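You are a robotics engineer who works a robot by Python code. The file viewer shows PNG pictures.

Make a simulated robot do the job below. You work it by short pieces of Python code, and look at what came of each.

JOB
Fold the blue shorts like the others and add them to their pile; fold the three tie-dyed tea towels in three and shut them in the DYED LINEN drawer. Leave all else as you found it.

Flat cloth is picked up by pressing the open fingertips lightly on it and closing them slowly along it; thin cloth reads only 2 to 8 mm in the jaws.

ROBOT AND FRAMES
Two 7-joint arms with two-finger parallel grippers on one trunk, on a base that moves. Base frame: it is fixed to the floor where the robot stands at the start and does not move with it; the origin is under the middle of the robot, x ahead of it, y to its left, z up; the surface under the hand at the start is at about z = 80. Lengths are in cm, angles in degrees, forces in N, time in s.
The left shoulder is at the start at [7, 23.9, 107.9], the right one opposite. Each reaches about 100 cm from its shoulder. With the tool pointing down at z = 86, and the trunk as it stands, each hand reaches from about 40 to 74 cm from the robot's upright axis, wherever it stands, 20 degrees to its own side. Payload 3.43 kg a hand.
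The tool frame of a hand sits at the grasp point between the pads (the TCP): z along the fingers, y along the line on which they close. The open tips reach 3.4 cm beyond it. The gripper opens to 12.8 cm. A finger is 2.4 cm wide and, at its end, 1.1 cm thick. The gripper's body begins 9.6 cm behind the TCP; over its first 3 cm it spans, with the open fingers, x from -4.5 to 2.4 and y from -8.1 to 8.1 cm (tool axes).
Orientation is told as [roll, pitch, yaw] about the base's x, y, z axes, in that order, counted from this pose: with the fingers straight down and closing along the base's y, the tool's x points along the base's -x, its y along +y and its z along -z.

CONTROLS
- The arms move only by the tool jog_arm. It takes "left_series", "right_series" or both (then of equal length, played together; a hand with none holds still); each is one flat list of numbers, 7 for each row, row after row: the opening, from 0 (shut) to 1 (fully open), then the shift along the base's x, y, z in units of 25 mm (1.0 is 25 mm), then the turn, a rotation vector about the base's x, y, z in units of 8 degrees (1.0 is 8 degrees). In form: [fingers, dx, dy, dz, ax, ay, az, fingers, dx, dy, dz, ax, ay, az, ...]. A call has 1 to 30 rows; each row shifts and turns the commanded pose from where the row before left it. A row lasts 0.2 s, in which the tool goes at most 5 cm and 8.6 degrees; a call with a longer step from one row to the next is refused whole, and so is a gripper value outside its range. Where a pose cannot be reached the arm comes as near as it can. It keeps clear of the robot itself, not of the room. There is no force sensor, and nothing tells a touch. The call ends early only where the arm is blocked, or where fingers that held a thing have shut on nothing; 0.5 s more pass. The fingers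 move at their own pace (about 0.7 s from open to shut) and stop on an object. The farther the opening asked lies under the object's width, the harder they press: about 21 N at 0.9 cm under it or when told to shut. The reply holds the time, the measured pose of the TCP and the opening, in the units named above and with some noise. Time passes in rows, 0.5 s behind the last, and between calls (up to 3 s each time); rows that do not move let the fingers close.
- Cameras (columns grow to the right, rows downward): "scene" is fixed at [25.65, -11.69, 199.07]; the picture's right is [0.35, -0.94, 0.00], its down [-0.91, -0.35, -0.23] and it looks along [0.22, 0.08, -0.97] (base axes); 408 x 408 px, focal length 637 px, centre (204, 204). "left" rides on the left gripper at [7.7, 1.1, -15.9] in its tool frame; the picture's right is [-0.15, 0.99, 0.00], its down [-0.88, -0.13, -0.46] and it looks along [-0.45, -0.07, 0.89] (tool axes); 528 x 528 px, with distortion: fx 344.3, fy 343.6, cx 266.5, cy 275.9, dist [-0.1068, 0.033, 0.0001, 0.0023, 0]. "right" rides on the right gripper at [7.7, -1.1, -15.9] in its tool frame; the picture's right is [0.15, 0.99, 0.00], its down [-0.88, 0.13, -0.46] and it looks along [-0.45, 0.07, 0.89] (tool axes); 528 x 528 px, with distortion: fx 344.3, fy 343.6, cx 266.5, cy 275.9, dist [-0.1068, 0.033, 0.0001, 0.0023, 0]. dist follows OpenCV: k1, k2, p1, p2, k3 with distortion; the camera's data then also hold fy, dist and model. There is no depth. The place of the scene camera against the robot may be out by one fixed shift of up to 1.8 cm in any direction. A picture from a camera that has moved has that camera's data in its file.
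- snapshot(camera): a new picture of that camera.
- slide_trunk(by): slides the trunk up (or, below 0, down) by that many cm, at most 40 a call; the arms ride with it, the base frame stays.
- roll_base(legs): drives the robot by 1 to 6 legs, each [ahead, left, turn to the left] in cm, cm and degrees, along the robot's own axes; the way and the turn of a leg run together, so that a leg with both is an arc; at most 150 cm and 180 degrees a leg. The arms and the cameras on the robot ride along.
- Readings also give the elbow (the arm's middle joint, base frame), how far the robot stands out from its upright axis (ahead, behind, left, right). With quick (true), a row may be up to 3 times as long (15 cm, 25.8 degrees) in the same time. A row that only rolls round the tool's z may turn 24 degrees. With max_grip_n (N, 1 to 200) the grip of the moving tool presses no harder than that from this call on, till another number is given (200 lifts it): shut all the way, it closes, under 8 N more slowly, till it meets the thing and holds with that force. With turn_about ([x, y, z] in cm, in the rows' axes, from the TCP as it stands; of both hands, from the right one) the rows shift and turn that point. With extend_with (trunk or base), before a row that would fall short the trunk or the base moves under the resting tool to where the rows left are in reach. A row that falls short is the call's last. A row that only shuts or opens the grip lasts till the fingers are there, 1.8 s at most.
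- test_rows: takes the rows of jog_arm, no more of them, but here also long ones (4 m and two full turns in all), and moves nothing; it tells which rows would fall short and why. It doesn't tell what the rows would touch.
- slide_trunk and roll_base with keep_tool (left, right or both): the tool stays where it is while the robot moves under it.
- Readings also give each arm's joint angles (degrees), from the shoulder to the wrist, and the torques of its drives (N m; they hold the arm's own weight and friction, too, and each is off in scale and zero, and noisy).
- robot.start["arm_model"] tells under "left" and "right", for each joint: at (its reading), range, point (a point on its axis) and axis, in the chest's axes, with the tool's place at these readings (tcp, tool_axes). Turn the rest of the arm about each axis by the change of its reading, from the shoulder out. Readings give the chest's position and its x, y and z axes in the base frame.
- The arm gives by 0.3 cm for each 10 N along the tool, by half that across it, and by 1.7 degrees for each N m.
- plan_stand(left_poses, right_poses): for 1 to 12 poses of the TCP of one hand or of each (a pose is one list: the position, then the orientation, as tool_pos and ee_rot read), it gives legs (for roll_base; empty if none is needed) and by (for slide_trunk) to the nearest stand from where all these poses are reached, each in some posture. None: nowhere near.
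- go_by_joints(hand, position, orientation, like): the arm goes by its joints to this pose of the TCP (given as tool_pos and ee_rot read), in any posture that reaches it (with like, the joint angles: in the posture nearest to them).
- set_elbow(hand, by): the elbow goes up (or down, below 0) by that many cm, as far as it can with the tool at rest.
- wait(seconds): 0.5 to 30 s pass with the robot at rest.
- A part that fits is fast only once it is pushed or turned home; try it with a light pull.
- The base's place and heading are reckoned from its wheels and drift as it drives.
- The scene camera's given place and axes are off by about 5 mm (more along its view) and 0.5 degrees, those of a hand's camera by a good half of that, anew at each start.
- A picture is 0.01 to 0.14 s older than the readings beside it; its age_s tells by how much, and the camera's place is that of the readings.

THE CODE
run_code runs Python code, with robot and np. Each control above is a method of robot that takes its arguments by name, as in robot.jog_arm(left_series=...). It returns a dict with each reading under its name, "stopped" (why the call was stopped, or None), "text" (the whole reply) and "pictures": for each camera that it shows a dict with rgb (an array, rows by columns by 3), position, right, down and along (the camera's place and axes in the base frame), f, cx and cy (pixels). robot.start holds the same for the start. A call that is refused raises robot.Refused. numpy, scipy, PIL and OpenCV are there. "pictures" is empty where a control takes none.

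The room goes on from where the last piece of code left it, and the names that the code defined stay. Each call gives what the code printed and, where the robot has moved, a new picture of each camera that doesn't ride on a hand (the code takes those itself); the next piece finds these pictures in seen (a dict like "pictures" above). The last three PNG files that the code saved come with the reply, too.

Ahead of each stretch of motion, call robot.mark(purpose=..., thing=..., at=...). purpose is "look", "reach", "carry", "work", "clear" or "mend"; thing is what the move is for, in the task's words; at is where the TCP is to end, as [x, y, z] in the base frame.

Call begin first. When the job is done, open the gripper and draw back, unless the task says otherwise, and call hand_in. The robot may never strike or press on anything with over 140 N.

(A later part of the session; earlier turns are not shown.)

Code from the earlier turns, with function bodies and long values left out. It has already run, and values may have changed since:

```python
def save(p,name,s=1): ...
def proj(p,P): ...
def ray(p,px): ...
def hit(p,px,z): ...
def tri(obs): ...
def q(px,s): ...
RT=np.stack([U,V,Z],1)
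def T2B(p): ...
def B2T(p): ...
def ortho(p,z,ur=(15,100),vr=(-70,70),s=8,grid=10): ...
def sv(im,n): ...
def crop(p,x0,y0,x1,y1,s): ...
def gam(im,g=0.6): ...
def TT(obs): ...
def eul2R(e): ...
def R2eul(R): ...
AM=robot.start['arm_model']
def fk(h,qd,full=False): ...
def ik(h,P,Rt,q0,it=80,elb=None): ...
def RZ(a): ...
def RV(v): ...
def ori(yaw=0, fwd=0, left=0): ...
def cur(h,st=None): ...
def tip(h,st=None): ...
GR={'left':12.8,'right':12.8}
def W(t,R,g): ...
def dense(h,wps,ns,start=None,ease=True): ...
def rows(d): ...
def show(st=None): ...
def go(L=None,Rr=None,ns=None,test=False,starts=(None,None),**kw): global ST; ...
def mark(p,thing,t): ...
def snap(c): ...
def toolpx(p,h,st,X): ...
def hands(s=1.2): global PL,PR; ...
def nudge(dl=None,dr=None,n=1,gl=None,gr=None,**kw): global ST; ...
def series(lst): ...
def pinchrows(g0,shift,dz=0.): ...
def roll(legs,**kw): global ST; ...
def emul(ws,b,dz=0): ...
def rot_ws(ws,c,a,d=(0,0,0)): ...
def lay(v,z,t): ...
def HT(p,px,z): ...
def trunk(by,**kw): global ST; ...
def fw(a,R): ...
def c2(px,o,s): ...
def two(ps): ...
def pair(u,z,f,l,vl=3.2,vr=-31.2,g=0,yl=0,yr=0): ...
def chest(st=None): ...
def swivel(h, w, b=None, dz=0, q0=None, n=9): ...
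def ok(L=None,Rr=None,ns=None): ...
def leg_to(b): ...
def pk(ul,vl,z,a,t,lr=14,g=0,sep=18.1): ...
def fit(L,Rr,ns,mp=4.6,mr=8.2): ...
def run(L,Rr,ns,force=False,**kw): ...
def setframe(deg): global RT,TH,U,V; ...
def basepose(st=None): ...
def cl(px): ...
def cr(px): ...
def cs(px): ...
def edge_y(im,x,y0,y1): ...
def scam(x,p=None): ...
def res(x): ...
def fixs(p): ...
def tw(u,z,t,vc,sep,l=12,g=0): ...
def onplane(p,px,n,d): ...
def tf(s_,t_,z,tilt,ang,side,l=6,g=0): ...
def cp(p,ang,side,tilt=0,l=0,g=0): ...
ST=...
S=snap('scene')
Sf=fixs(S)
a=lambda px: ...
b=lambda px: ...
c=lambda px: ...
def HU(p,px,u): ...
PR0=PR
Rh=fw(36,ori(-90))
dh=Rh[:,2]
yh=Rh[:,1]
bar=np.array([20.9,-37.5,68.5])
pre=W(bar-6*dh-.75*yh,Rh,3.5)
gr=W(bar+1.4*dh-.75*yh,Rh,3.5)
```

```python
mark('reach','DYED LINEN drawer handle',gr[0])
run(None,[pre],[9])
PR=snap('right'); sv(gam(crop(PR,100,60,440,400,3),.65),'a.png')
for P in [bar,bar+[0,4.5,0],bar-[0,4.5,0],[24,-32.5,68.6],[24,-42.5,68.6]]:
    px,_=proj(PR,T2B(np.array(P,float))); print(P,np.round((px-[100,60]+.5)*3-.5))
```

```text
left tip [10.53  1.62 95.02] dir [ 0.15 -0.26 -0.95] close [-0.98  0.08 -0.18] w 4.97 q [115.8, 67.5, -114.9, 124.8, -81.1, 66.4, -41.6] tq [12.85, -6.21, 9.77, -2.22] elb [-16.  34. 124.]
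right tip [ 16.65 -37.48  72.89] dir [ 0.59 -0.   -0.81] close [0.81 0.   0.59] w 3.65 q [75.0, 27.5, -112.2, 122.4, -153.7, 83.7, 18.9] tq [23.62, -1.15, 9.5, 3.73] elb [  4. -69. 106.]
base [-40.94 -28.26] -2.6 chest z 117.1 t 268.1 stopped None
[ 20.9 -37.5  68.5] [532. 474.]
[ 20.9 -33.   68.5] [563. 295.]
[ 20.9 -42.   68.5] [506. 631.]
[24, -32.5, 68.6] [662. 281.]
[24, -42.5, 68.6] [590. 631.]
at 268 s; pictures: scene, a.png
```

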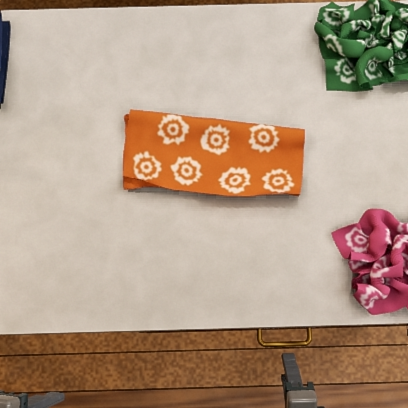

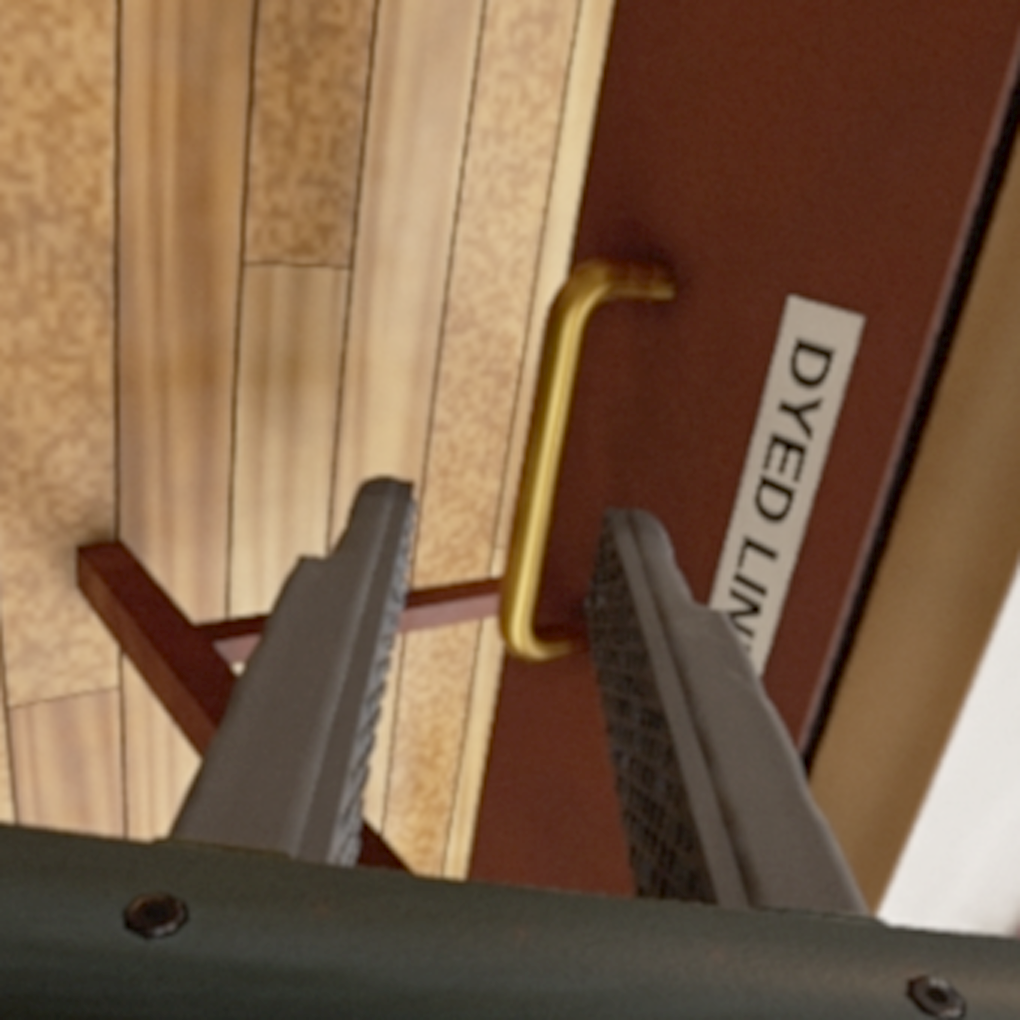

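```python
a2=lambda px:c2(px,(100,60),3)
print('post L',TT([(PR0,a((260,503))),(PR,a2((672,283)))]))
print('label TL',TT([(PR0,a((342,450))),(PR,a2((865,316)))]),TT([(PR0,a((307,460))),(PR,a2((789,294)))]))
print('bar Lc',TT([(PR0,a((174,512))),(PR,a2((574,297)))]))
print('bar Rc',TT([(PR0,a((158,778))),(PR,a2((520,636)))]))
print('bar mid',TT([(PR0,a((160,645))),(PR,a2((537,474)))]))
print([HT(PR,a2((537,474)),z) for z in (68,68.5,69)])
```

```text
post L (array([ 23.87, -32.52,  69.03]), array([0.05, 0.05]))
label TL (array([ 23.8 , -31.97,  74.81]), array([0.01, 0.01])) (array([ 23.58, -31.93,  72.91]), array([0.02, 0.02]))
bar Lc (array([ 20.94, -33.06,  68.77]), array([0.1, 0.1]))
bar Rc (array([ 21.1 , -42.01,  68.87]), array([0.01, 0.01]))
bar mid (array([ 20.88, -37.48,  68.63]), array([0.06, 0.06]))
[array([ 21.5, -37.7,  68. ]), array([ 21. , -37.5,  68.5]), array([ 20.6, -37.3,  69. ])]
at 268 s; pictures: none, as the robot has not moved
```

```python
bar=np.array([20.85,-37.5,68.7])
gr=W(bar+1.3*dh-.8*yh,Rh,3.5); cl=W(bar+1.5*dh,Rh,0.9); cl2=W(bar+1.5*dh,Rh,0)
run(None,[gr,cl,cl2,cl2],[5,4,1,1])
PR=snap('right'); sv(gam(crop(PR,100,60,440,400,3),.65),'a.png')
```

```text
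left tip [10.54  1.62 95.02] dir [ 0.15 -0.26 -0.95] close [-0.98  0.08 -0.18] w 4.97 q [115.8, 67.5, -114.9, 124.8, -81.1, 66.4, -41.6] tq [12.63, -6.14, 9.78, -2.71] elb [-16.  34. 124.]
right tip [ 21.82 -37.51  67.52] dir [ 0.59  0.   -0.81] close [0.81 0.01 0.59] w 0.97 q [72.4, 25.9, -113.4, 109.2, -155.4, 73.1, 15.1] tq [25.14, -0.89, 8.79, 2.8] elb [  4. -68. 104.]
base [-40.94 -28.26] -2.6 chest z 117.1 t 270.9 stopped None
at 271 s; pictures: scene, a.png
```

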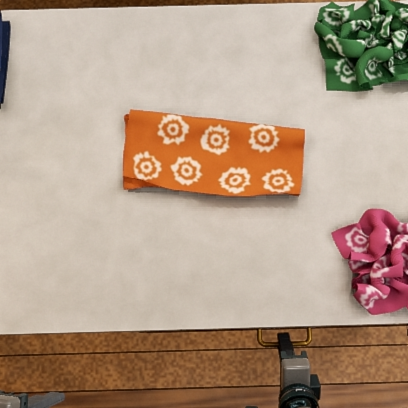

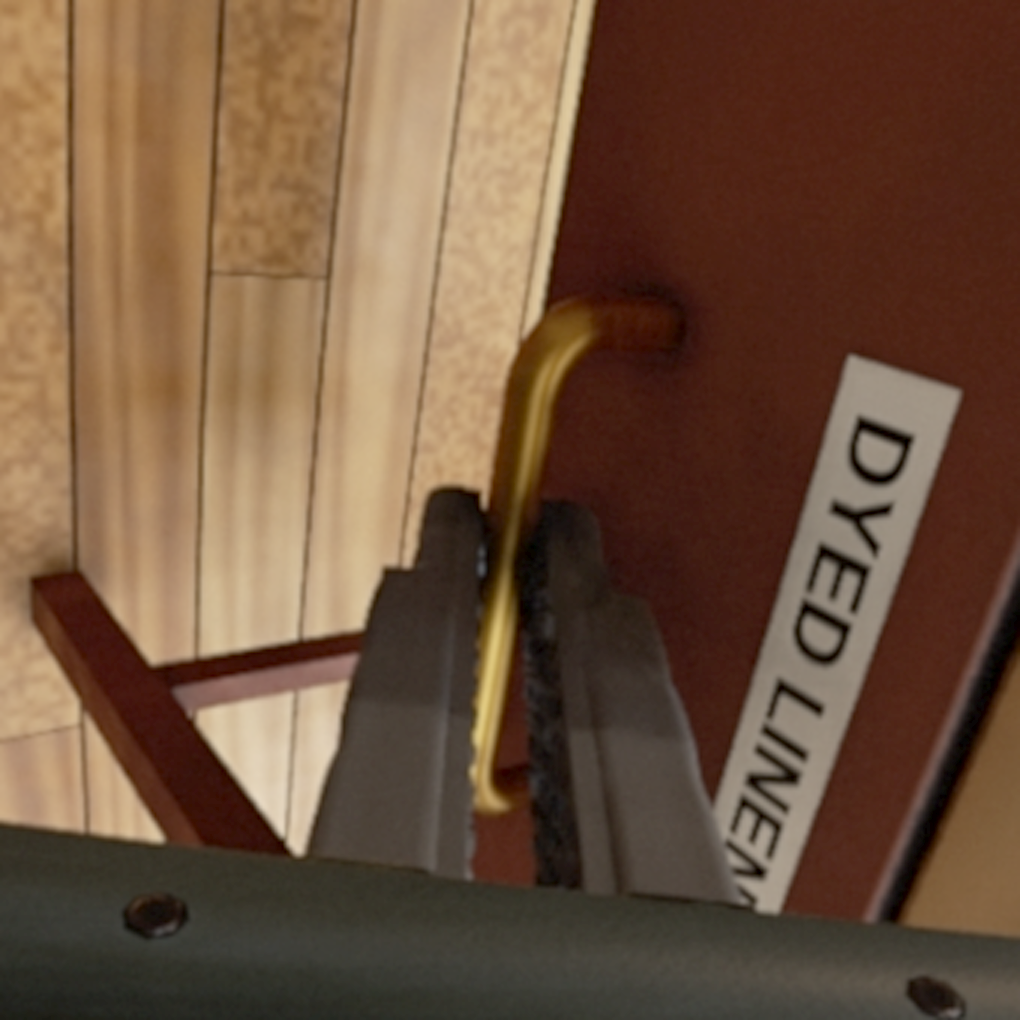

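```python
t0=tip('right')
mark('work','DYED LINEN drawer',t0-[21,0,0])
ST=robot.jog_arm(right_series=series([(0,[-d,0,0]) for d in (.4,.7,1,1.2,1.2)])); show()
lag=tip('right')[0]-(t0[0]-4.5); print(lag)
if abs(lag)<.6 and ST['right_gripper_width']>.6 and not ST['stopped']:
    ST=robot.jog_arm(right_series=series([(0,[-d,0,0]) for d in (1,1.6,2,2,2,2,2,1.8,1.3,.8)])); show()
hands()
S=snap('scene'); sv(gam(crop(S,0,204,408,408,3.5),.7),'s.png')
```

```text
left tip [10.55  1.64 95.02] dir [ 0.15 -0.26 -0.95] close [-0.98  0.08 -0.18] w 4.97 q [115.8, 67.5, -114.9, 124.9, -81.2, 66.3, -41.6] tq [11.84, -7.05, 9.12, -2.3] elb [-16.  34. 124.]
right tip [ 17.71 -37.5   67.54] dir [ 0.59  0.   -0.8 ] close [0.8  0.01 0.59] w 0.97 q [70.8, 26.3, -114.7, 115.4, -158.8, 78.8, 19.1] tq [21.02, -1.57, 6.74, 7.28] elb [  3. -69. 103.]
base [-40.94 -28.26] -2.6 chest z 117.17 t 272.4 stopped None
0.3883190465960631
left tip [10.57  1.62 95.01] dir [ 0.15 -0.26 -0.95] close [-0.98  0.08 -0.18] w 4.97 q [115.7, 67.4, -115.0, 124.9, -81.3, 66.3, -41.5] tq [11.91, -6.4, 9.72, -2.12] elb [-16.  34. 124.]
right tip [  1.23 -37.5   67.56] dir [ 0.59 -0.   -0.8 ] close [0.8  0.   0.59] w 0.97 q [72.5, 14.5, -135.3, 134.5, -164.4, 98.9, 47.7] tq [16.89, -2.2, 4.6, 8.2] elb [  6. -61. 102.]
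base [-40.94 -28.26] -2.6 chest z 117.23 t 274.9 stopped None
at 275 s; pictures: scene, h.png, s.png
```

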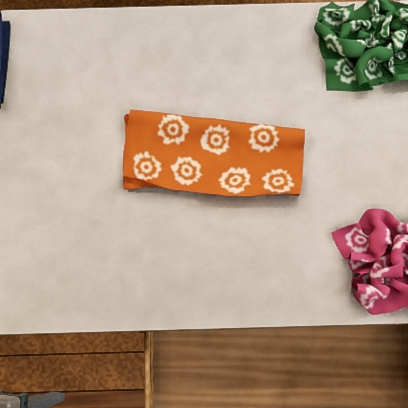

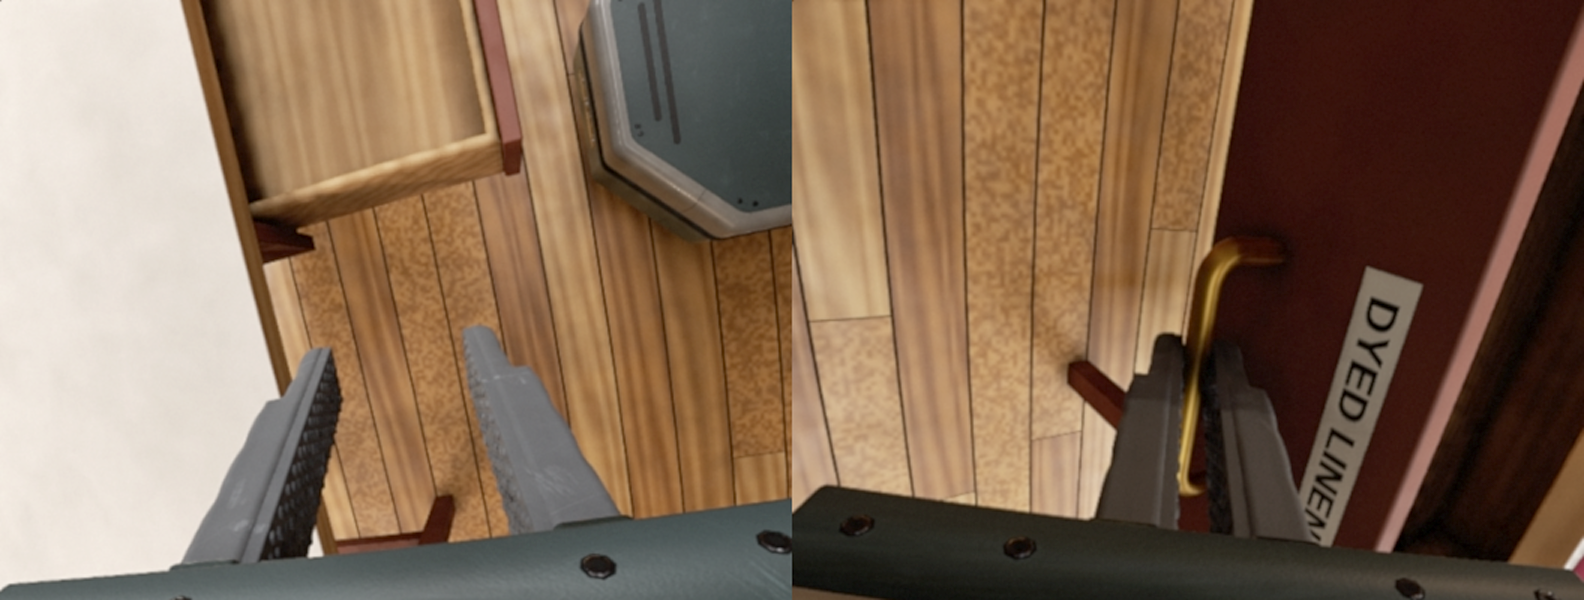

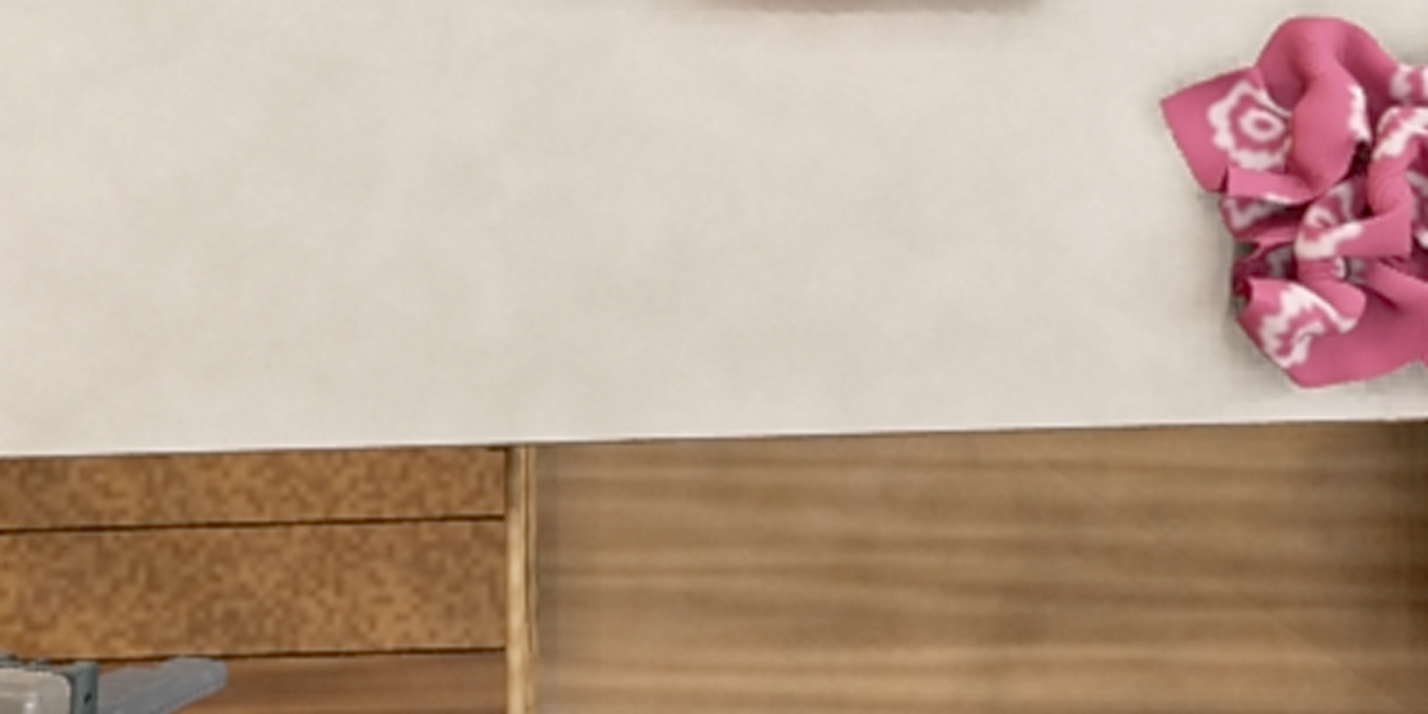

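```python
sv(gam(crop(PL,130,0,370,190,5),.7),'a.png')
sv(gam(crop(S,130,320,190,408,8),.7),'b.png')
```

```text
at 275 s; pictures: a.png, b.png
```

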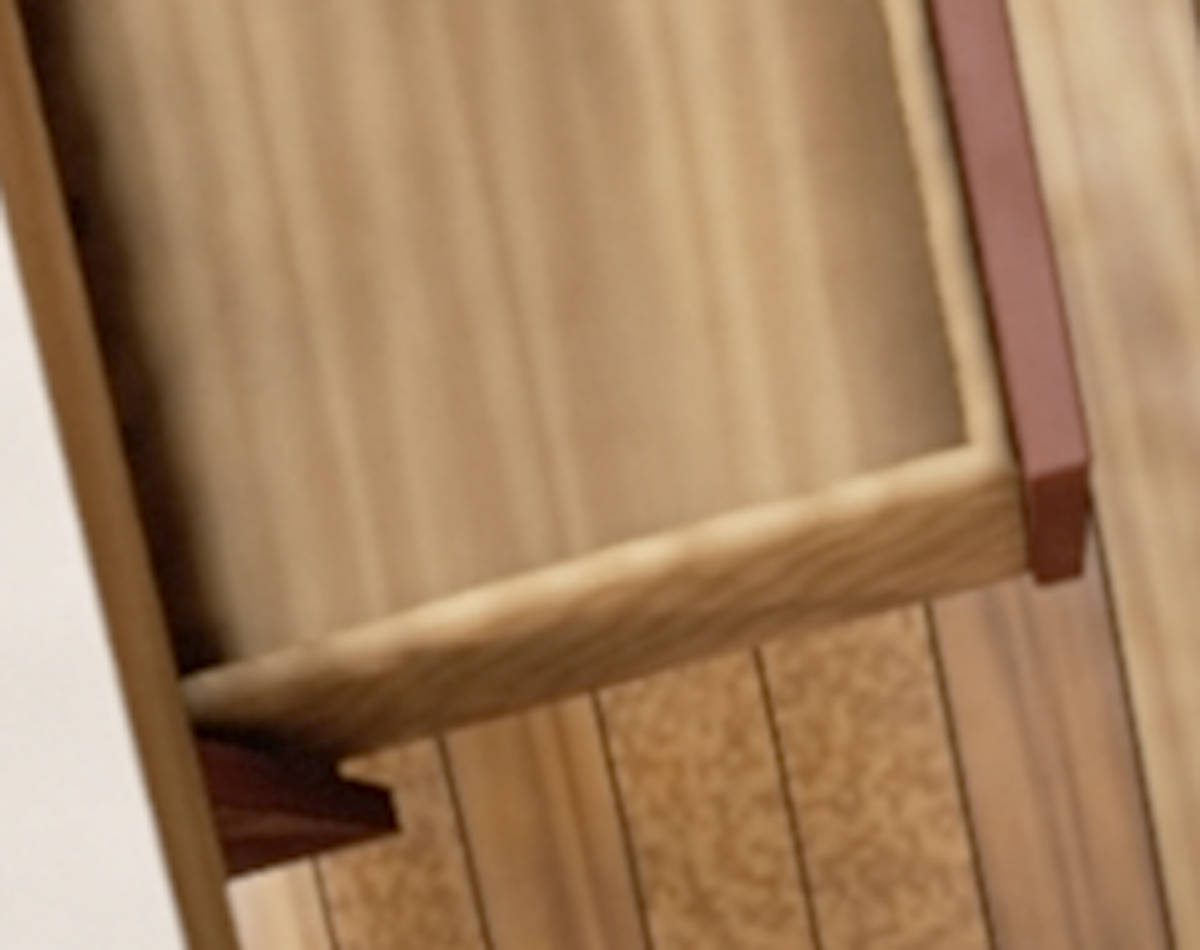

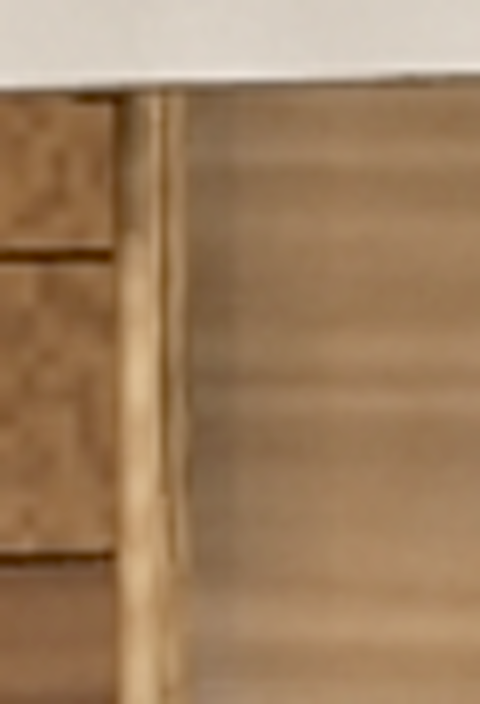

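```python
a3=lambda px:c2(px,(130,0),5); b3=lambda px:c2(px,(130,320),8); Sf=fixs(S)
def HV(p,px,v):
    o=B2T(p['position']); X=B2T(hit(p,px,0.)); d=X-o; return np.round(o+d*(v-o[1])/d[1],1)
print('front top',HT(PL,a3((1088,460)),76.6),HT(PL,a3((1030,477)),76.6),'bottom',HV(PL,a3((1082,574)),-10.2),HV(PL,a3((1037,584)),-10.2))
print('side scene outer/inner',[HT(Sf,b3(p),75) for p in[(120,400),(162,400)]],HT(Sf,b3((188,400)),66.5))
for z in (73,74,75,76): print(z,'inner corner',HT(PL,a3((968,443)),z),HT(PL,a3((300,648)),z))
print('side bottom',HV(PL,a3((1028,568)),-10.7),HV(PL,a3((345,762)),-10.7))
```

```text
front top [  3.2 -10.1  76.6] [  4.4 -10.1  76.6] bottom [  3.2 -10.2  64.9] [  4.4 -10.2  65.1]
side scene outer/inner [array([ 16.7, -10.2,  75. ]), array([ 16.7, -11.2,  75. ])] [ 16.5 -11.1  66.5]
73 inner corner [  5.5 -12.1  73. ] [ 22.3 -12.   73. ]
74 inner corner [  5.5 -11.8  74. ] [ 21.9 -11.8  74. ]
75 inner corner [  5.5 -11.5  75. ] [ 21.5 -11.5  75. ]
76 inner corner [  5.5 -11.3  76. ] [ 21.1 -11.2  76. ]
side bottom [  4.6 -10.7  64.9] [ 25.  -10.7  64.7]
at 275 s; pictures: none, as the robot has not moved
```

```python
def endp(pl,pr,ang,lean,g,tilt=0):
    # hands at the two short ends; lean>0: fingers point to the towel's middle
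    return (W(pl,RZ(ang)@fw(tilt,ori(0,0,-lean)),g),W(pr,RZ(ang)@fw(tilt,ori(0,0,lean)),g))
B=(-15,-28.3,0)
def chk(pair,b=B,dz=0,name=''):
    out=[]
    for h,w in zip(('left','right'),pair):
        if w is None: continue
        w=emul([w],b,dz)[0]; c,C=chest(); P=C.T@(T2B(w[0]-3.4*w[1][:,2])-c); Rt=C.T@RT@w[1]
        best=None
        for q0 in ([100,50,-100,100,-90,70,0],[80,20,-100,90,-120,60,60],[80,20,-100,90,-120,60,-60]):
            qd,e=ik(h,P,Rt,q0,150)
            if best is None or e<best[1]-.05: best=(qd,e)
        out.append(f"{h[0]} {np.round(best[0]).astype(int).tolist()} e={best[1]:.1f}")
    print(name,*out)
print(AM['left']['range'])
for dz in (0,8):
    print('dz',dz)
    chk(endp([58,-9.5,80],[54.8,-39,80],-6,6,6),dz=dz,name='pick')
    chk(endp([14.5,-24,84],[14.5,-51,84],0,20,0),dz=dz,name='above')
    chk(endp([14.5,-24,67.5],[14.5,-51,67.5],0,20,0),dz=dz,name='in')
    for u,z,t in[(85,125,75),(70,112,60),(40,95,20),(23,87,0),(46,82,-36),(61.5,80,0),(31,82,38)]:
        chk(tw(u,z,t,-26,29.5),dz=dz,name=f'tw{u}')
```

```text
[[-66.0, 170.0], [-23.0, 147.0], [-147.0, 147.0], [2.0, 144.0], [-164.0, 164.0], [-115.0, 115.0], [-172.0, 172.0]]
dz 0
pick l [86, 27, -100, 69, -84, 74, -146] e=0.0 r [87, 24, -102, 78, -87, 71, -121] e=0.0
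above l [86, 31, -104, 141, -102, 64, -70] e=4.4 r [116, 67, -144, 141, -84, 45, -122] e=5.1
in l [70, 30, -122, 138, -145, 60, -58] e=0.0 r [70, 65, -124, 139, -137, 46, -93] e=0.0
tw85 l [106, 26, -97, 62, -126, 31, -36] e=0.0 r [106, 23, -98, 62, -130, 34, -31] e=0.0
tw70 l [105, 40, -100, 98, -131, 49, -19] e=0.0 r [105, 36, -101, 98, -133, 52, -14] e=0.0
tw40 l [103, 50, -101, 130, -103, 69, -9] e=0.0 r [103, 44, -101, 130, -104, 69, -2] e=0.0
tw23 l [99, 51, -110, 141, -93, 66, -2] e=1.2 r [87, 44, -94, 138, -93, 76, 3] e=2.0
tw46 l [83, 23, -101, 56, -58, 99, -55] e=0.0 r [83, 20, -100, 56, -57, 98, -51] e=0.0
tw61.5 l [85, 24, -99, 58, -78, 72, -59] e=0.0 r [85, 21, -99, 58, -78, 71, -55] e=0.0
tw31 l [59, 55, -85, 142, -147, 74, -6] e=4.8 r [85, 40, -117, 142, -151, 75, 21] e=4.6
dz 8
pick l [80, 25, -102, 63, -86, 68, -149] e=0.0 r [81, 22, -105, 73, -89, 65, -123] e=0.0
above l [78, 31, -114, 141, -125, 61, -64] e=2.3 r [94, 67, -136, 142, -113, 43, -105] e=2.6
in l [64, 29, -127, 127, -152, 53, -59] e=0.0 r [63, 59, -127, 128, -146, 39, -89] e=0.0
tw85 l [100, 27, -99, 66, -140, 29, -24] e=0.0 r [100, 24, -100, 67, -143, 32, -19] e=0.0
tw70 l [98, 40, -102, 99, -142, 47, -12] e=0.0 r [99, 36, -103, 99, -143, 50, -7] e=0.0
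tw40 l [95, 49, -106, 130, -115, 64, -6] e=0.0 r [95, 43, -106, 129, -116, 65, 1] e=0.0
tw23 l [86, 51, -111, 140, -111, 65, 3] e=0.0 r [86, 43, -110, 140, -113, 66, 11] e=0.0
tw46 l [77, 19, -102, 47, -61, 96, -61] e=0.0 r [77, 16, -102, 47, -60, 94, -58] e=0.0
tw61.5 l [79, 21, -100, 51, -79, 67, -63] e=0.0 r [78, 18, -100, 51, -79, 66, -59] e=0.0
tw31 l [-1, 31, -25, 140, -161, 85, -52] e=1.7 r [35, 44, -71, 140, -161, 85, -13] e=2.4
at 275 s; pictures: none, as the robot has not moved
```

```python
for B in [(-15,-30,0)]:
  for dz in (12,16):
    print('dz',dz,B)
    chk(endp([58,-9.5,80],[54.8,-39,80],-6,6,6),B,dz=dz,name='pick')
    chk(endp([15,-24,84],[15,-51,84],0,15,0,-10),B,dz=dz,name='above')
    chk(endp([15,-24,78],[15,-51,78],0,15,0,-5),B,dz=dz,name='above2')
    chk(endp([14.5,-24,67.5],[14.5,-51,67.5],0,22,0),B,dz=dz,name='in')
    for u,z,t in[(85,125,70),(70,112,55),(40,95,15),(23,87,0),(46,82,-34),(61.5,80,0),(31,82,32),(34,82,34)]:
        chk(tw(u,z,t,-26,29.5),B,dz=dz,name=f'tw{u}')
```

```text
dz 12 (-15, -30, 0)
pick l [77, 24, -103, 59, -86, 65, -152] e=0.0 r [78, 19, -106, 68, -90, 62, -123] e=0.0
above l [77, 32, -116, 136, -118, 59, -69] e=0.0 r [76, 60, -117, 139, -113, 57, -96] e=0.0
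above2 l [71, 30, -122, 133, -133, 59, -65] e=0.0 r [71, 57, -123, 136, -130, 52, -90] e=0.0
in l [60, 32, -128, 122, -156, 46, -62] e=0.0 r [59, 55, -127, 122, -151, 33, -84] e=0.0
tw85 l [99, 28, -100, 65, -131, 29, -31] e=0.0 r [99, 22, -101, 64, -137, 33, -22] e=0.0
tw70 l [96, 40, -103, 96, -136, 44, -17] e=0.0 r [97, 33, -104, 96, -139, 49, -9] e=0.0
tw40 l [91, 50, -107, 125, -111, 61, -12] e=0.0 r [91, 40, -107, 124, -114, 63, -1] e=0.0
tw23 l [81, 53, -113, 138, -116, 63, -1] e=0.0 r [81, 40, -112, 137, -118, 65, 13] e=0.0
tw46 l [74, 19, -103, 45, -63, 92, -64] e=0.0 r [74, 14, -102, 44, -62, 91, -59] e=0.0
tw61.5 l [75, 20, -100, 46, -78, 65, -68] e=0.0 r [75, 14, -100, 45, -80, 64, -61] e=0.0
tw31 l [9, 45, -44, 137, -162, 79, -33] e=0.0 r [49, 42, -92, 135, -161, 81, 2] e=1.3
tw34 l [13, 44, -45, 134, -162, 76, -33] e=0.0 r [48, 42, -89, 132, -162, 78, -1] e=1.1
dz 16 (-15, -30, 0)
pick l [73, 22, -103, 54, -85, 63, -155] e=0.0 r [75, 17, -107, 64, -90, 60, -126] e=0.0
above l [73, 31, -119, 132, -122, 57, -71] e=0.0 r [73, 58, -119, 135, -118, 54, -96] e=0.0
above2 l [68, 29, -124, 128, -137, 56, -66] e=0.0 r [67, 55, -124, 131, -134, 48, -89] e=0.0
in l [57, 30, -129, 115, -158, 42, -62] e=0.0 r [56, 52, -127, 116, -154, 30, -82] e=0.0
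tw85 l [96, 28, -100, 65, -138, 27, -25] e=0.0 r [96, 22, -101, 65, -143, 32, -17] e=0.0
tw70 l [93, 40, -104, 96, -141, 43, -13] e=0.0 r [93, 32, -105, 95, -144, 48, -6] e=0.0
tw40 l [87, 49, -109, 123, -116, 59, -11] e=0.0 r [87, 39, -109, 122, -119, 61, 0] e=0.0
tw23 l [77, 51, -115, 134, -121, 60, -1] e=0.0 r [77, 39, -114, 133, -123, 63, 12] e=0.0
tw46 l [70, 16, -103, 37, -63, 92, -69] e=0.0 r [70, 10, -102, 36, -63, 90, -64] e=0.0
tw61.5 l [72, 17, -99, 38, -78, 63, -72] e=0.0 r [71, 11, -100, 38, -79, 62, -66] e=0.0
tw31 l [-5, 31, -25, 131, -161, 78, -54] e=0.6 r [41, 42, -85, 130, -162, 77, -5] e=1.9
tw34 l [-1, 32, -26, 128, -160, 75, -54] e=0.9 r [40, 42, -82, 126, -161, 74, -8] e=2.1
at 275 s; pictures: none, as the robot has not moved
```

```python
t0=tip('right'); R1=cur('right')[1]
w1=W(t0-.6*yh,Rh,3.0); w2=W(t0-.7*yh-2.5*dh+[0,0,.3],fw(33,ori(-88)),3.2); w3=W([-3,-38.5,76],fw(18,ori(-75)),3.6)
mark('clear','DYED LINEN drawer handle',w3[0]+[0,0,12])
if run(None,[w1,w2,w3],[3,3,4]):
    trunk(12)
hands()
```

```text
right_series 10 max step 2.17 4.96
right hand would fall short: row 10 (row 10: joint 4 at its end (1 is at the shoulder); short by 2.3 cm and 5.0 degrees; the last pose is in reach with the trunk moved by 5.0 cm; with extend_with the robot looks for a place from which the rows are in reach)
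at 275 s; pictures: scene, h.png
```

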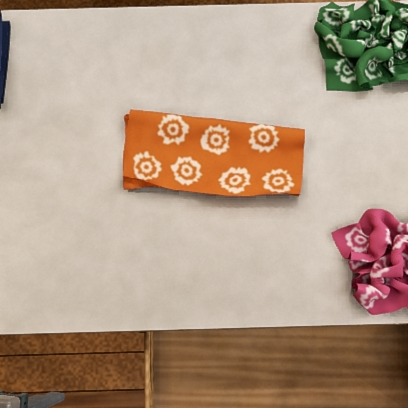

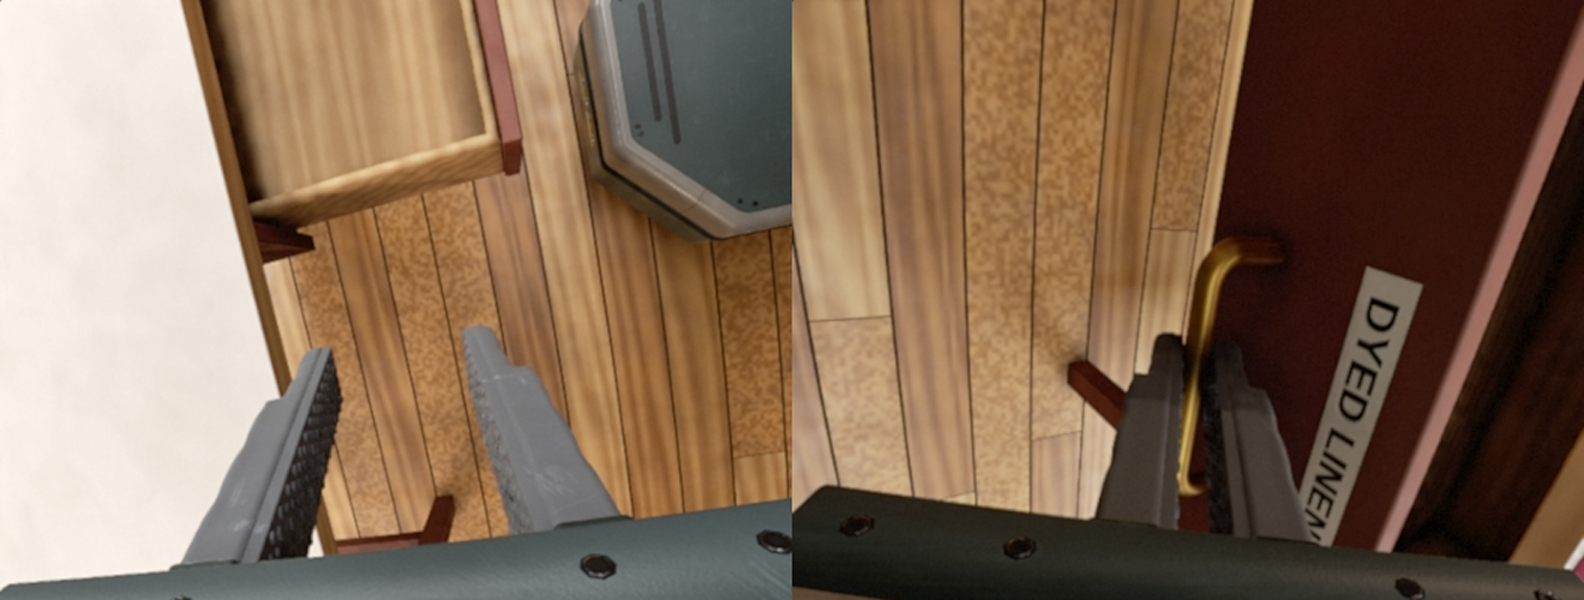

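```python
w2=W(t0-.7*yh-2.8*dh+[0,0,.4],fw(32,ori(-88)),3.2)
if run(None,[w1,w2],[3,3]):
    trunk(12)
hands()
```

```text
left tip [10.54  1.62 95.02] dir [ 0.15 -0.26 -0.95] close [-0.98  0.08 -0.18] w 4.97 q [115.7, 67.4, -114.9, 124.7, -81.1, 66.3, -41.6] tq [12.42, -6.59, 9.41, -2.59] elb [-16.  34. 124.]
right tip [ -1.45 -37.53  69.76] dir [ 0.52  0.   -0.85] close [0.85 0.03 0.52] w 3.29 q [74.9, 14.4, -133.2, 139.9, -157.9, 98.7, 47.5] tq [20.76, -2.51, 6.69, 5.43] elb [  6. -61. 104.]
base [-40.94 -28.26] -2.6 chest z 117.13 t 276.7 stopped None
left tip [ 10.59   1.67 106.9 ] dir [ 0.15 -0.26 -0.95] close [-0.98  0.08 -0.18] w 4.97 q [115.5, 67.4, -115.0, 124.7, -81.3, 66.2, -41.7] tq [12.86, -6.28, 9.38, -2.02] elb [-16.  34. 136.]
right tip [ -1.42 -37.5   81.72] dir [ 0.52  0.   -0.85] close [0.85 0.03 0.52] w 3.29 q [74.7, 14.4, -133.2, 139.8, -158.0, 98.7, 47.5] tq [21.47, -1.74, 6.8, 6.08] elb [  6. -61. 116.]
base [-40.94 -28.26] -2.6 chest z 129.19 t 278.7 stopped None
at 279 s; pictures: scene, h.png
```

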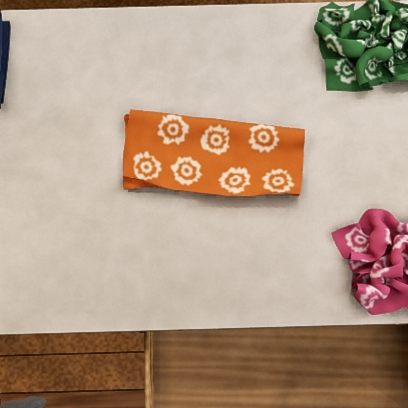

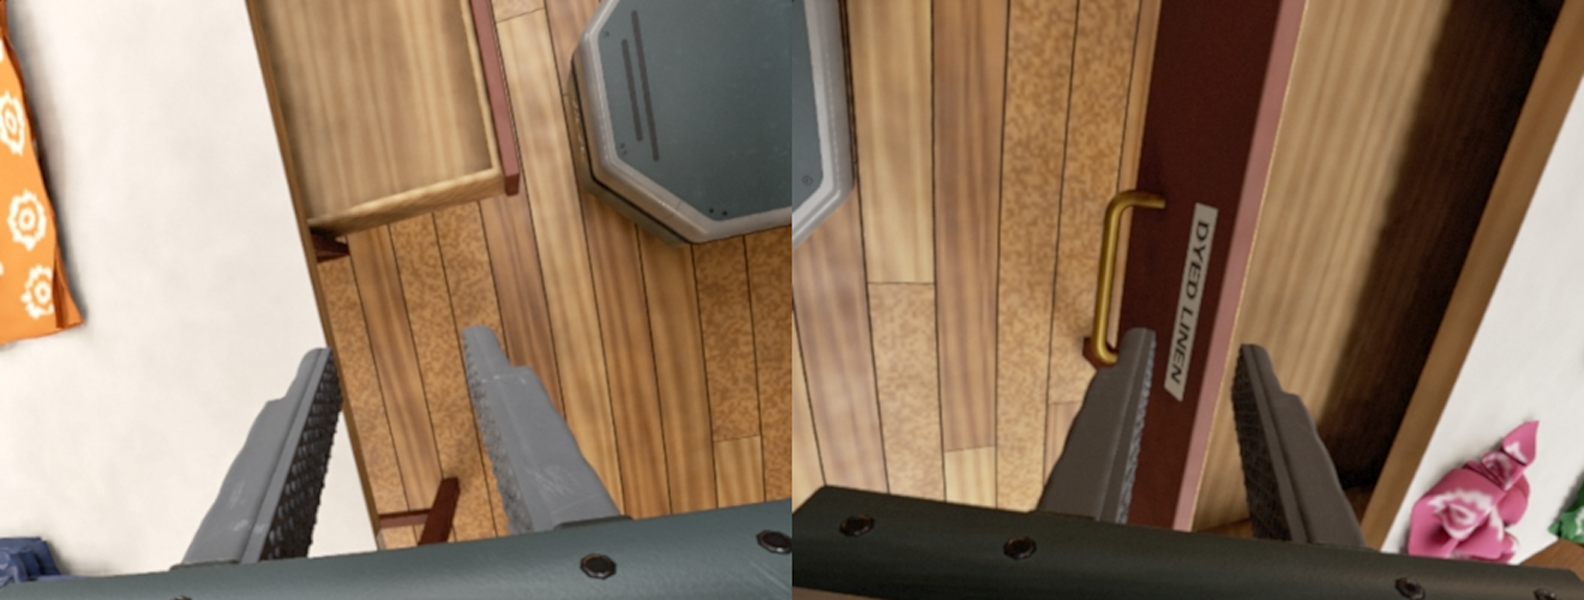

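```python
S=snap('scene'); Sf=fixs(S)
sv(ortho(Sf,80.8,(40,75),(-50,0),22,5),'a.png')
print(HT(PL,q((62,330),1.5),80.5),HT(PL,q((80,324),1.5),80.5))
```

```text
[54.1 -7.2 80.5] [51.3 -7.2 80.5]
at 279 s; pictures: a.png
```

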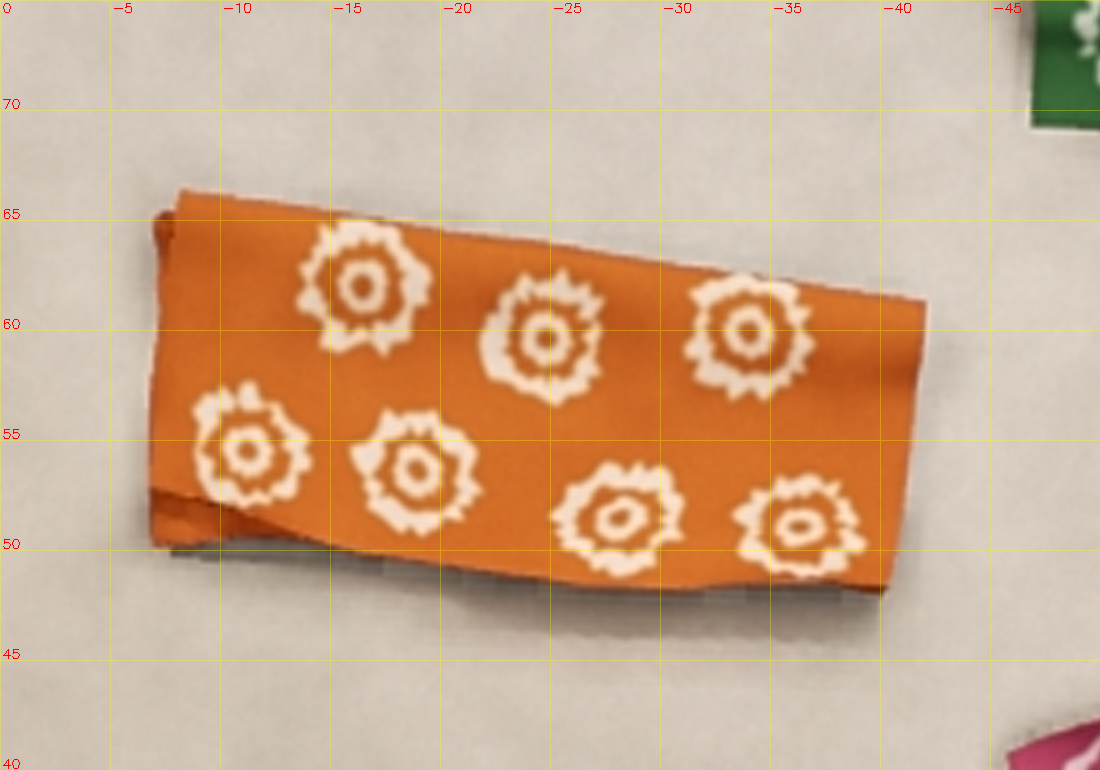

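```python
B=(-15.5,-29.5,0)
hv=endp([57.5,-9.5,89],[54.6,-38.8,89],-5.5,6,6.4)
hl,hr=emul(list(hv),B)
mark('reach','orange tea towel',hv[0][0])
midl=W([22,-3,100],ori(45,6,-8),5.6); midr=W([12,-38,88],fw(14,ori(-48,0,4)),4.8)
if run([midl,hl],[midr,hr],[6,6]):
    roll([leg_to(B)])
hands()
```

```text
left tip [32.08 -8.78 89.15] dir [-0.01 -0.11 -0.99] close [ 0.1   0.99 -0.11] w 6.25 q [88.6, 27.4, -109.6, 69.2, -78.3, 67.2, -147.0] tq [24.85, 1.4, 8.71, -2.0] elb [  6.  13. 127.]
right tip [ 29.03 -37.92  89.03] dir [ 0.01  0.1  -0.99] close [0.1  0.99 0.1 ] w 6.43 q [93.2, 19.4, -117.7, 76.4, -76.6, 59.9, -121.7] tq [32.95, 0.22, 8.97, -1.0] elb [  8. -64. 130.]
base [-40.94 -28.26] -2.6 chest z 129.18 t 281.9 stopped None
left tip [57.31 -9.44 89.14] dir [-0.01 -0.11 -0.99] close [ 0.1   0.99 -0.11] w 6.25 q [88.6, 27.3, -109.6, 69.2, -78.4, 67.1, -146.8] tq [25.46, 1.22, 9.07, -2.44] elb [ 31.  12. 127.]
right tip [ 54.42 -38.58  89.03] dir [ 0.01  0.1  -0.99] close [0.1  0.99 0.1 ] w 6.43 q [93.2, 19.4, -117.8, 76.5, -76.7, 59.7, -121.5] tq [32.37, -1.1, 9.72, -0.53] elb [ 33. -65. 130.]
base [-15.75 -29.19] -2.3 chest z 129.18 t 284.9 stopped None
at 285 s; pictures: scene, h.png
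```

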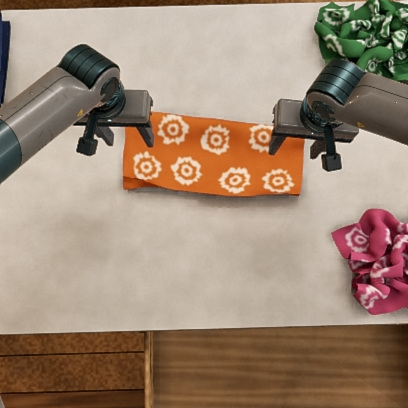

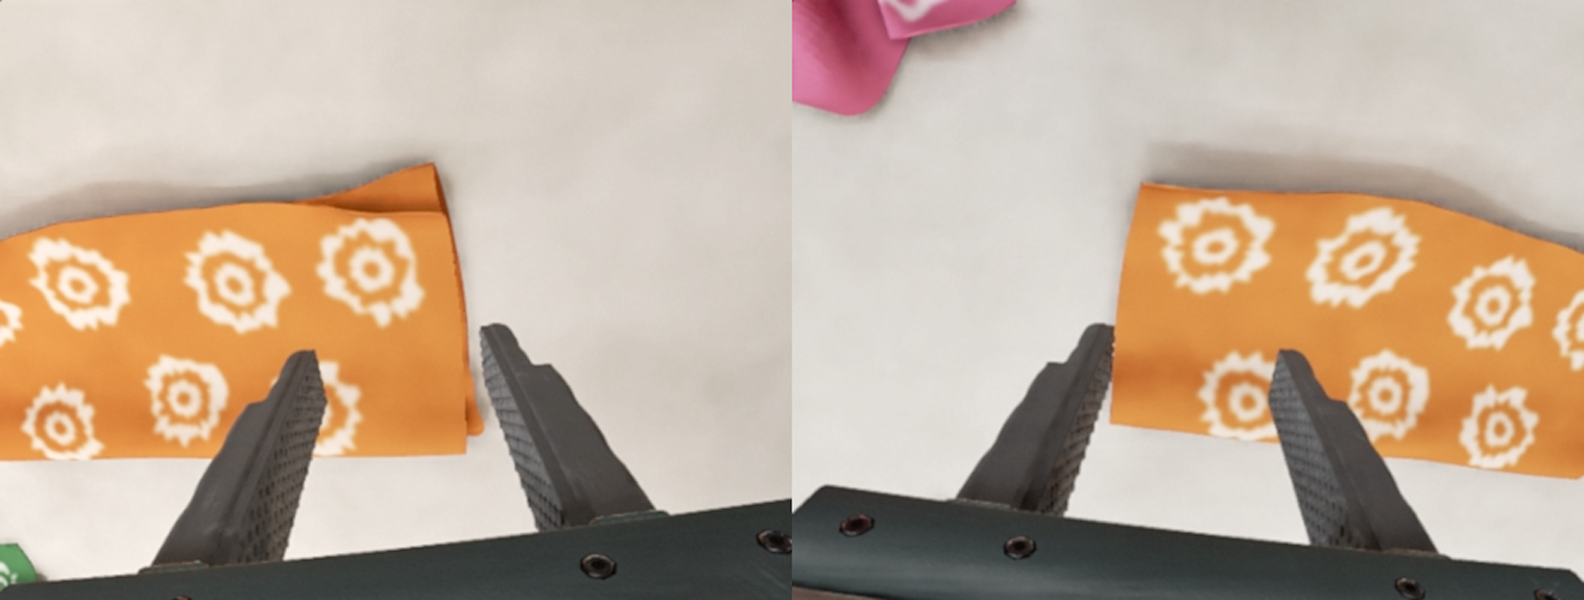

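```python
qr=lambda px:q((px[0]-792,px[1]),1.5); ql=lambda px:q(px,1.5)
for z in (80.4,81.2):
    print(z,'L',[HT(PL,ql(p),z) for p in[(434,163),(447,214),(468,310),(484,433),(466,453)]])
    print(z,'R',[HT(PR,qr(p),z) for p in[(1142,184),(1119,300),(1111,423)]])
print(TT([(PL,ql((466,453))),(Sf,proj(Sf,T2B(np.array([66.4,-8.2,80.8])))[0])]),TT([(PR,qr((1111,423))),(Sf,proj(Sf,T2B(np.array([61.3,-42.1,80.8])))[0])]),TT([(PR,qr((1142,184))),(Sf,proj(Sf,T2B(np.array([48.2,-40.3,80.8])))[0])]))
```

```text
80.4 L [array([50.3, -6.9, 80.4]), array([52.8, -6.8, 80.4]), array([58. , -6.7, 80.4]), array([65.8, -7.2, 80.4]), array([67. , -8.5, 80.4])]
80.4 R [array([ 48. , -40.5,  80.4]), array([ 54. , -41.6,  80.4]), array([ 61.6, -42.2,  80.4])]
81.2 L [array([50.3, -6.9, 81.2]), array([52.7, -6.7, 81.2]), array([57.8, -6.7, 81.2]), array([65.4, -7.1, 81.2]), array([66.6, -8.5, 81.2])]
81.2 R [array([ 48. , -40.5,  81.2]), array([ 53.8, -41.6,  81.2]), array([ 61.2, -42.2,  81.2])]
(array([65.82, -8.35, 82.33]), array([0.04, 0.04])) (array([ 61.34, -42.15,  80.85]), array([0.07, 0.07])) (array([ 48.1 , -40.38,  80.88]), array([0.12, 0.12]))
at 285 s; pictures: none, as the robot has not moved
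```

```python
ax=RZ(-5.5)@np.array([0,1.,0])
pl=np.array([58.0,-6.7,80.2])-2.4*ax; pr=np.array([54.6,-41.65,80.2])+2.4*ax
a1=endp(pl+[0,0,1.8],pr+[0,0,1.8],-5.5,6,6.4); a0=endp(pl,pr,-5.5,6,6.4)
L,Rr=two([a1,a0])
mark('reach','orange tea towel',pl)
if run(L,Rr,[4,3]):
    ST=robot.jog_arm(left_series=series(pinchrows(6.4,-2.7*ax)),right_series=series(pinchrows(6.4,2.7*ax))); GR.update(left=0,right=0); show()
hands()
```

```text
left tip [57.8  -9.06 80.47] dir [-0.01 -0.11 -0.99] close [ 0.1   0.99 -0.11] w 6.23 q [80.4, 24.0, -109.4, 60.2, -80.3, 62.3, -151.5] tq [22.05, 1.31, 6.65, -2.17] elb [ 31.   9. 121.]
right tip [ 54.83 -39.21  80.41] dir [ 0.01  0.1  -0.99] close [0.1  0.99 0.1 ] w 6.41 q [84.8, 17.2, -118.3, 68.7, -79.7, 55.4, -125.1] tq [30.08, -1.68, 9.0, -1.42] elb [ 33. -63. 124.]
base [-15.76 -29.19] -2.3 chest z 129.2 t 286.6 stopped None
left tip [ 57.49 -11.77  80.3 ] dir [-0.01 -0.11 -0.99] close [ 0.09  0.99 -0.11] w 0.7 q [80.4, 22.0, -109.5, 60.9, -81.1, 62.1, -148.4] tq [23.32, 0.49, 7.51, -1.51] elb [ 32.   8. 121.]
right tip [ 55.11 -36.62  80.27] dir [ 0.01  0.1  -0.99] close [0.1  0.99 0.1 ] w 0.86 q [84.3, 14.3, -117.8, 66.7, -79.8, 55.8, -123.7] tq [30.72, -2.82, 8.99, -0.25] elb [ 34. -61. 124.]
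base [-15.75 -29.19] -2.3 chest z 129.18 t 289.3 stopped None
at 289 s; pictures: scene, h.png
```

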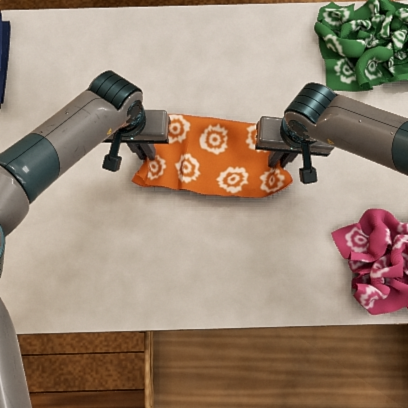

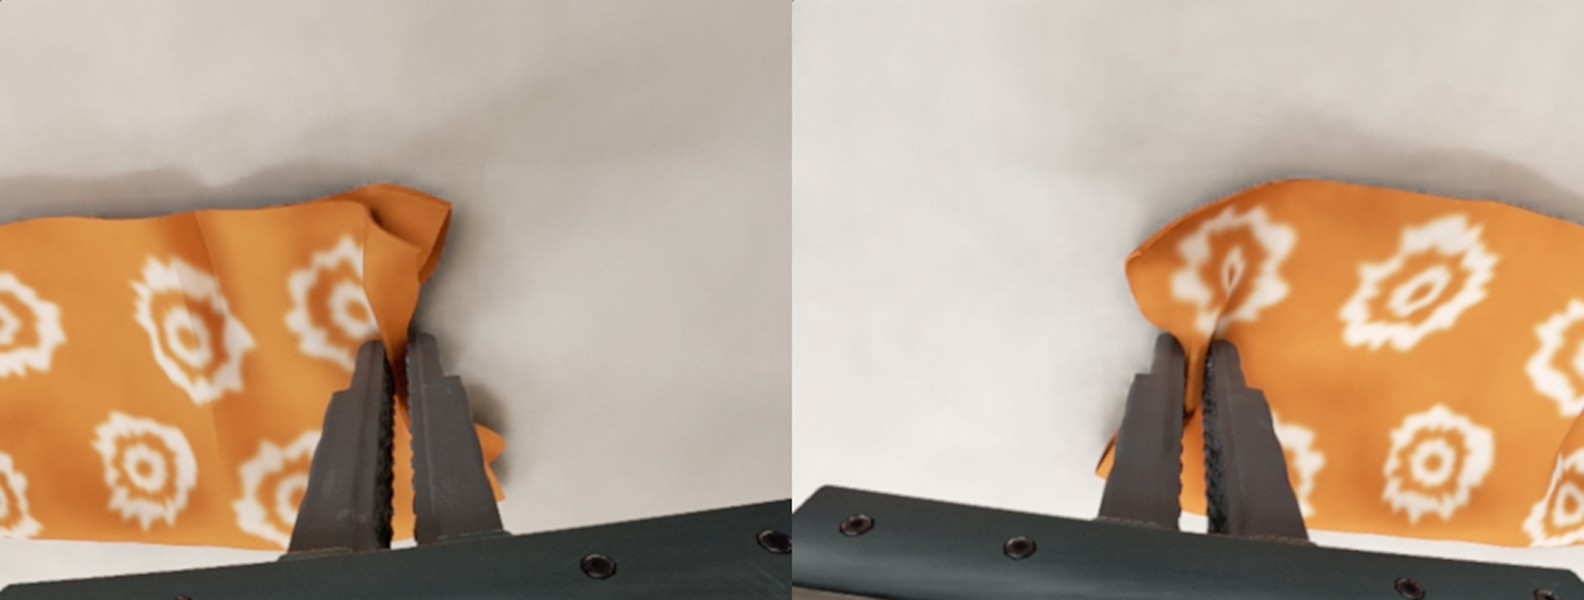

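```python
sv(gam(crop(PL,100,100,380,380,4),.7),'a.png'); sv(gam(crop(PR,170,100,450,380,4),.7),'b.png')
S=snap('scene'); Sf=fixs(S); sv(ortho(Sf,80.8,(40,75),(-50,0),22,5),'c.png')
```

```text
at 289 s; pictures: a.png, b.png, c.png
```

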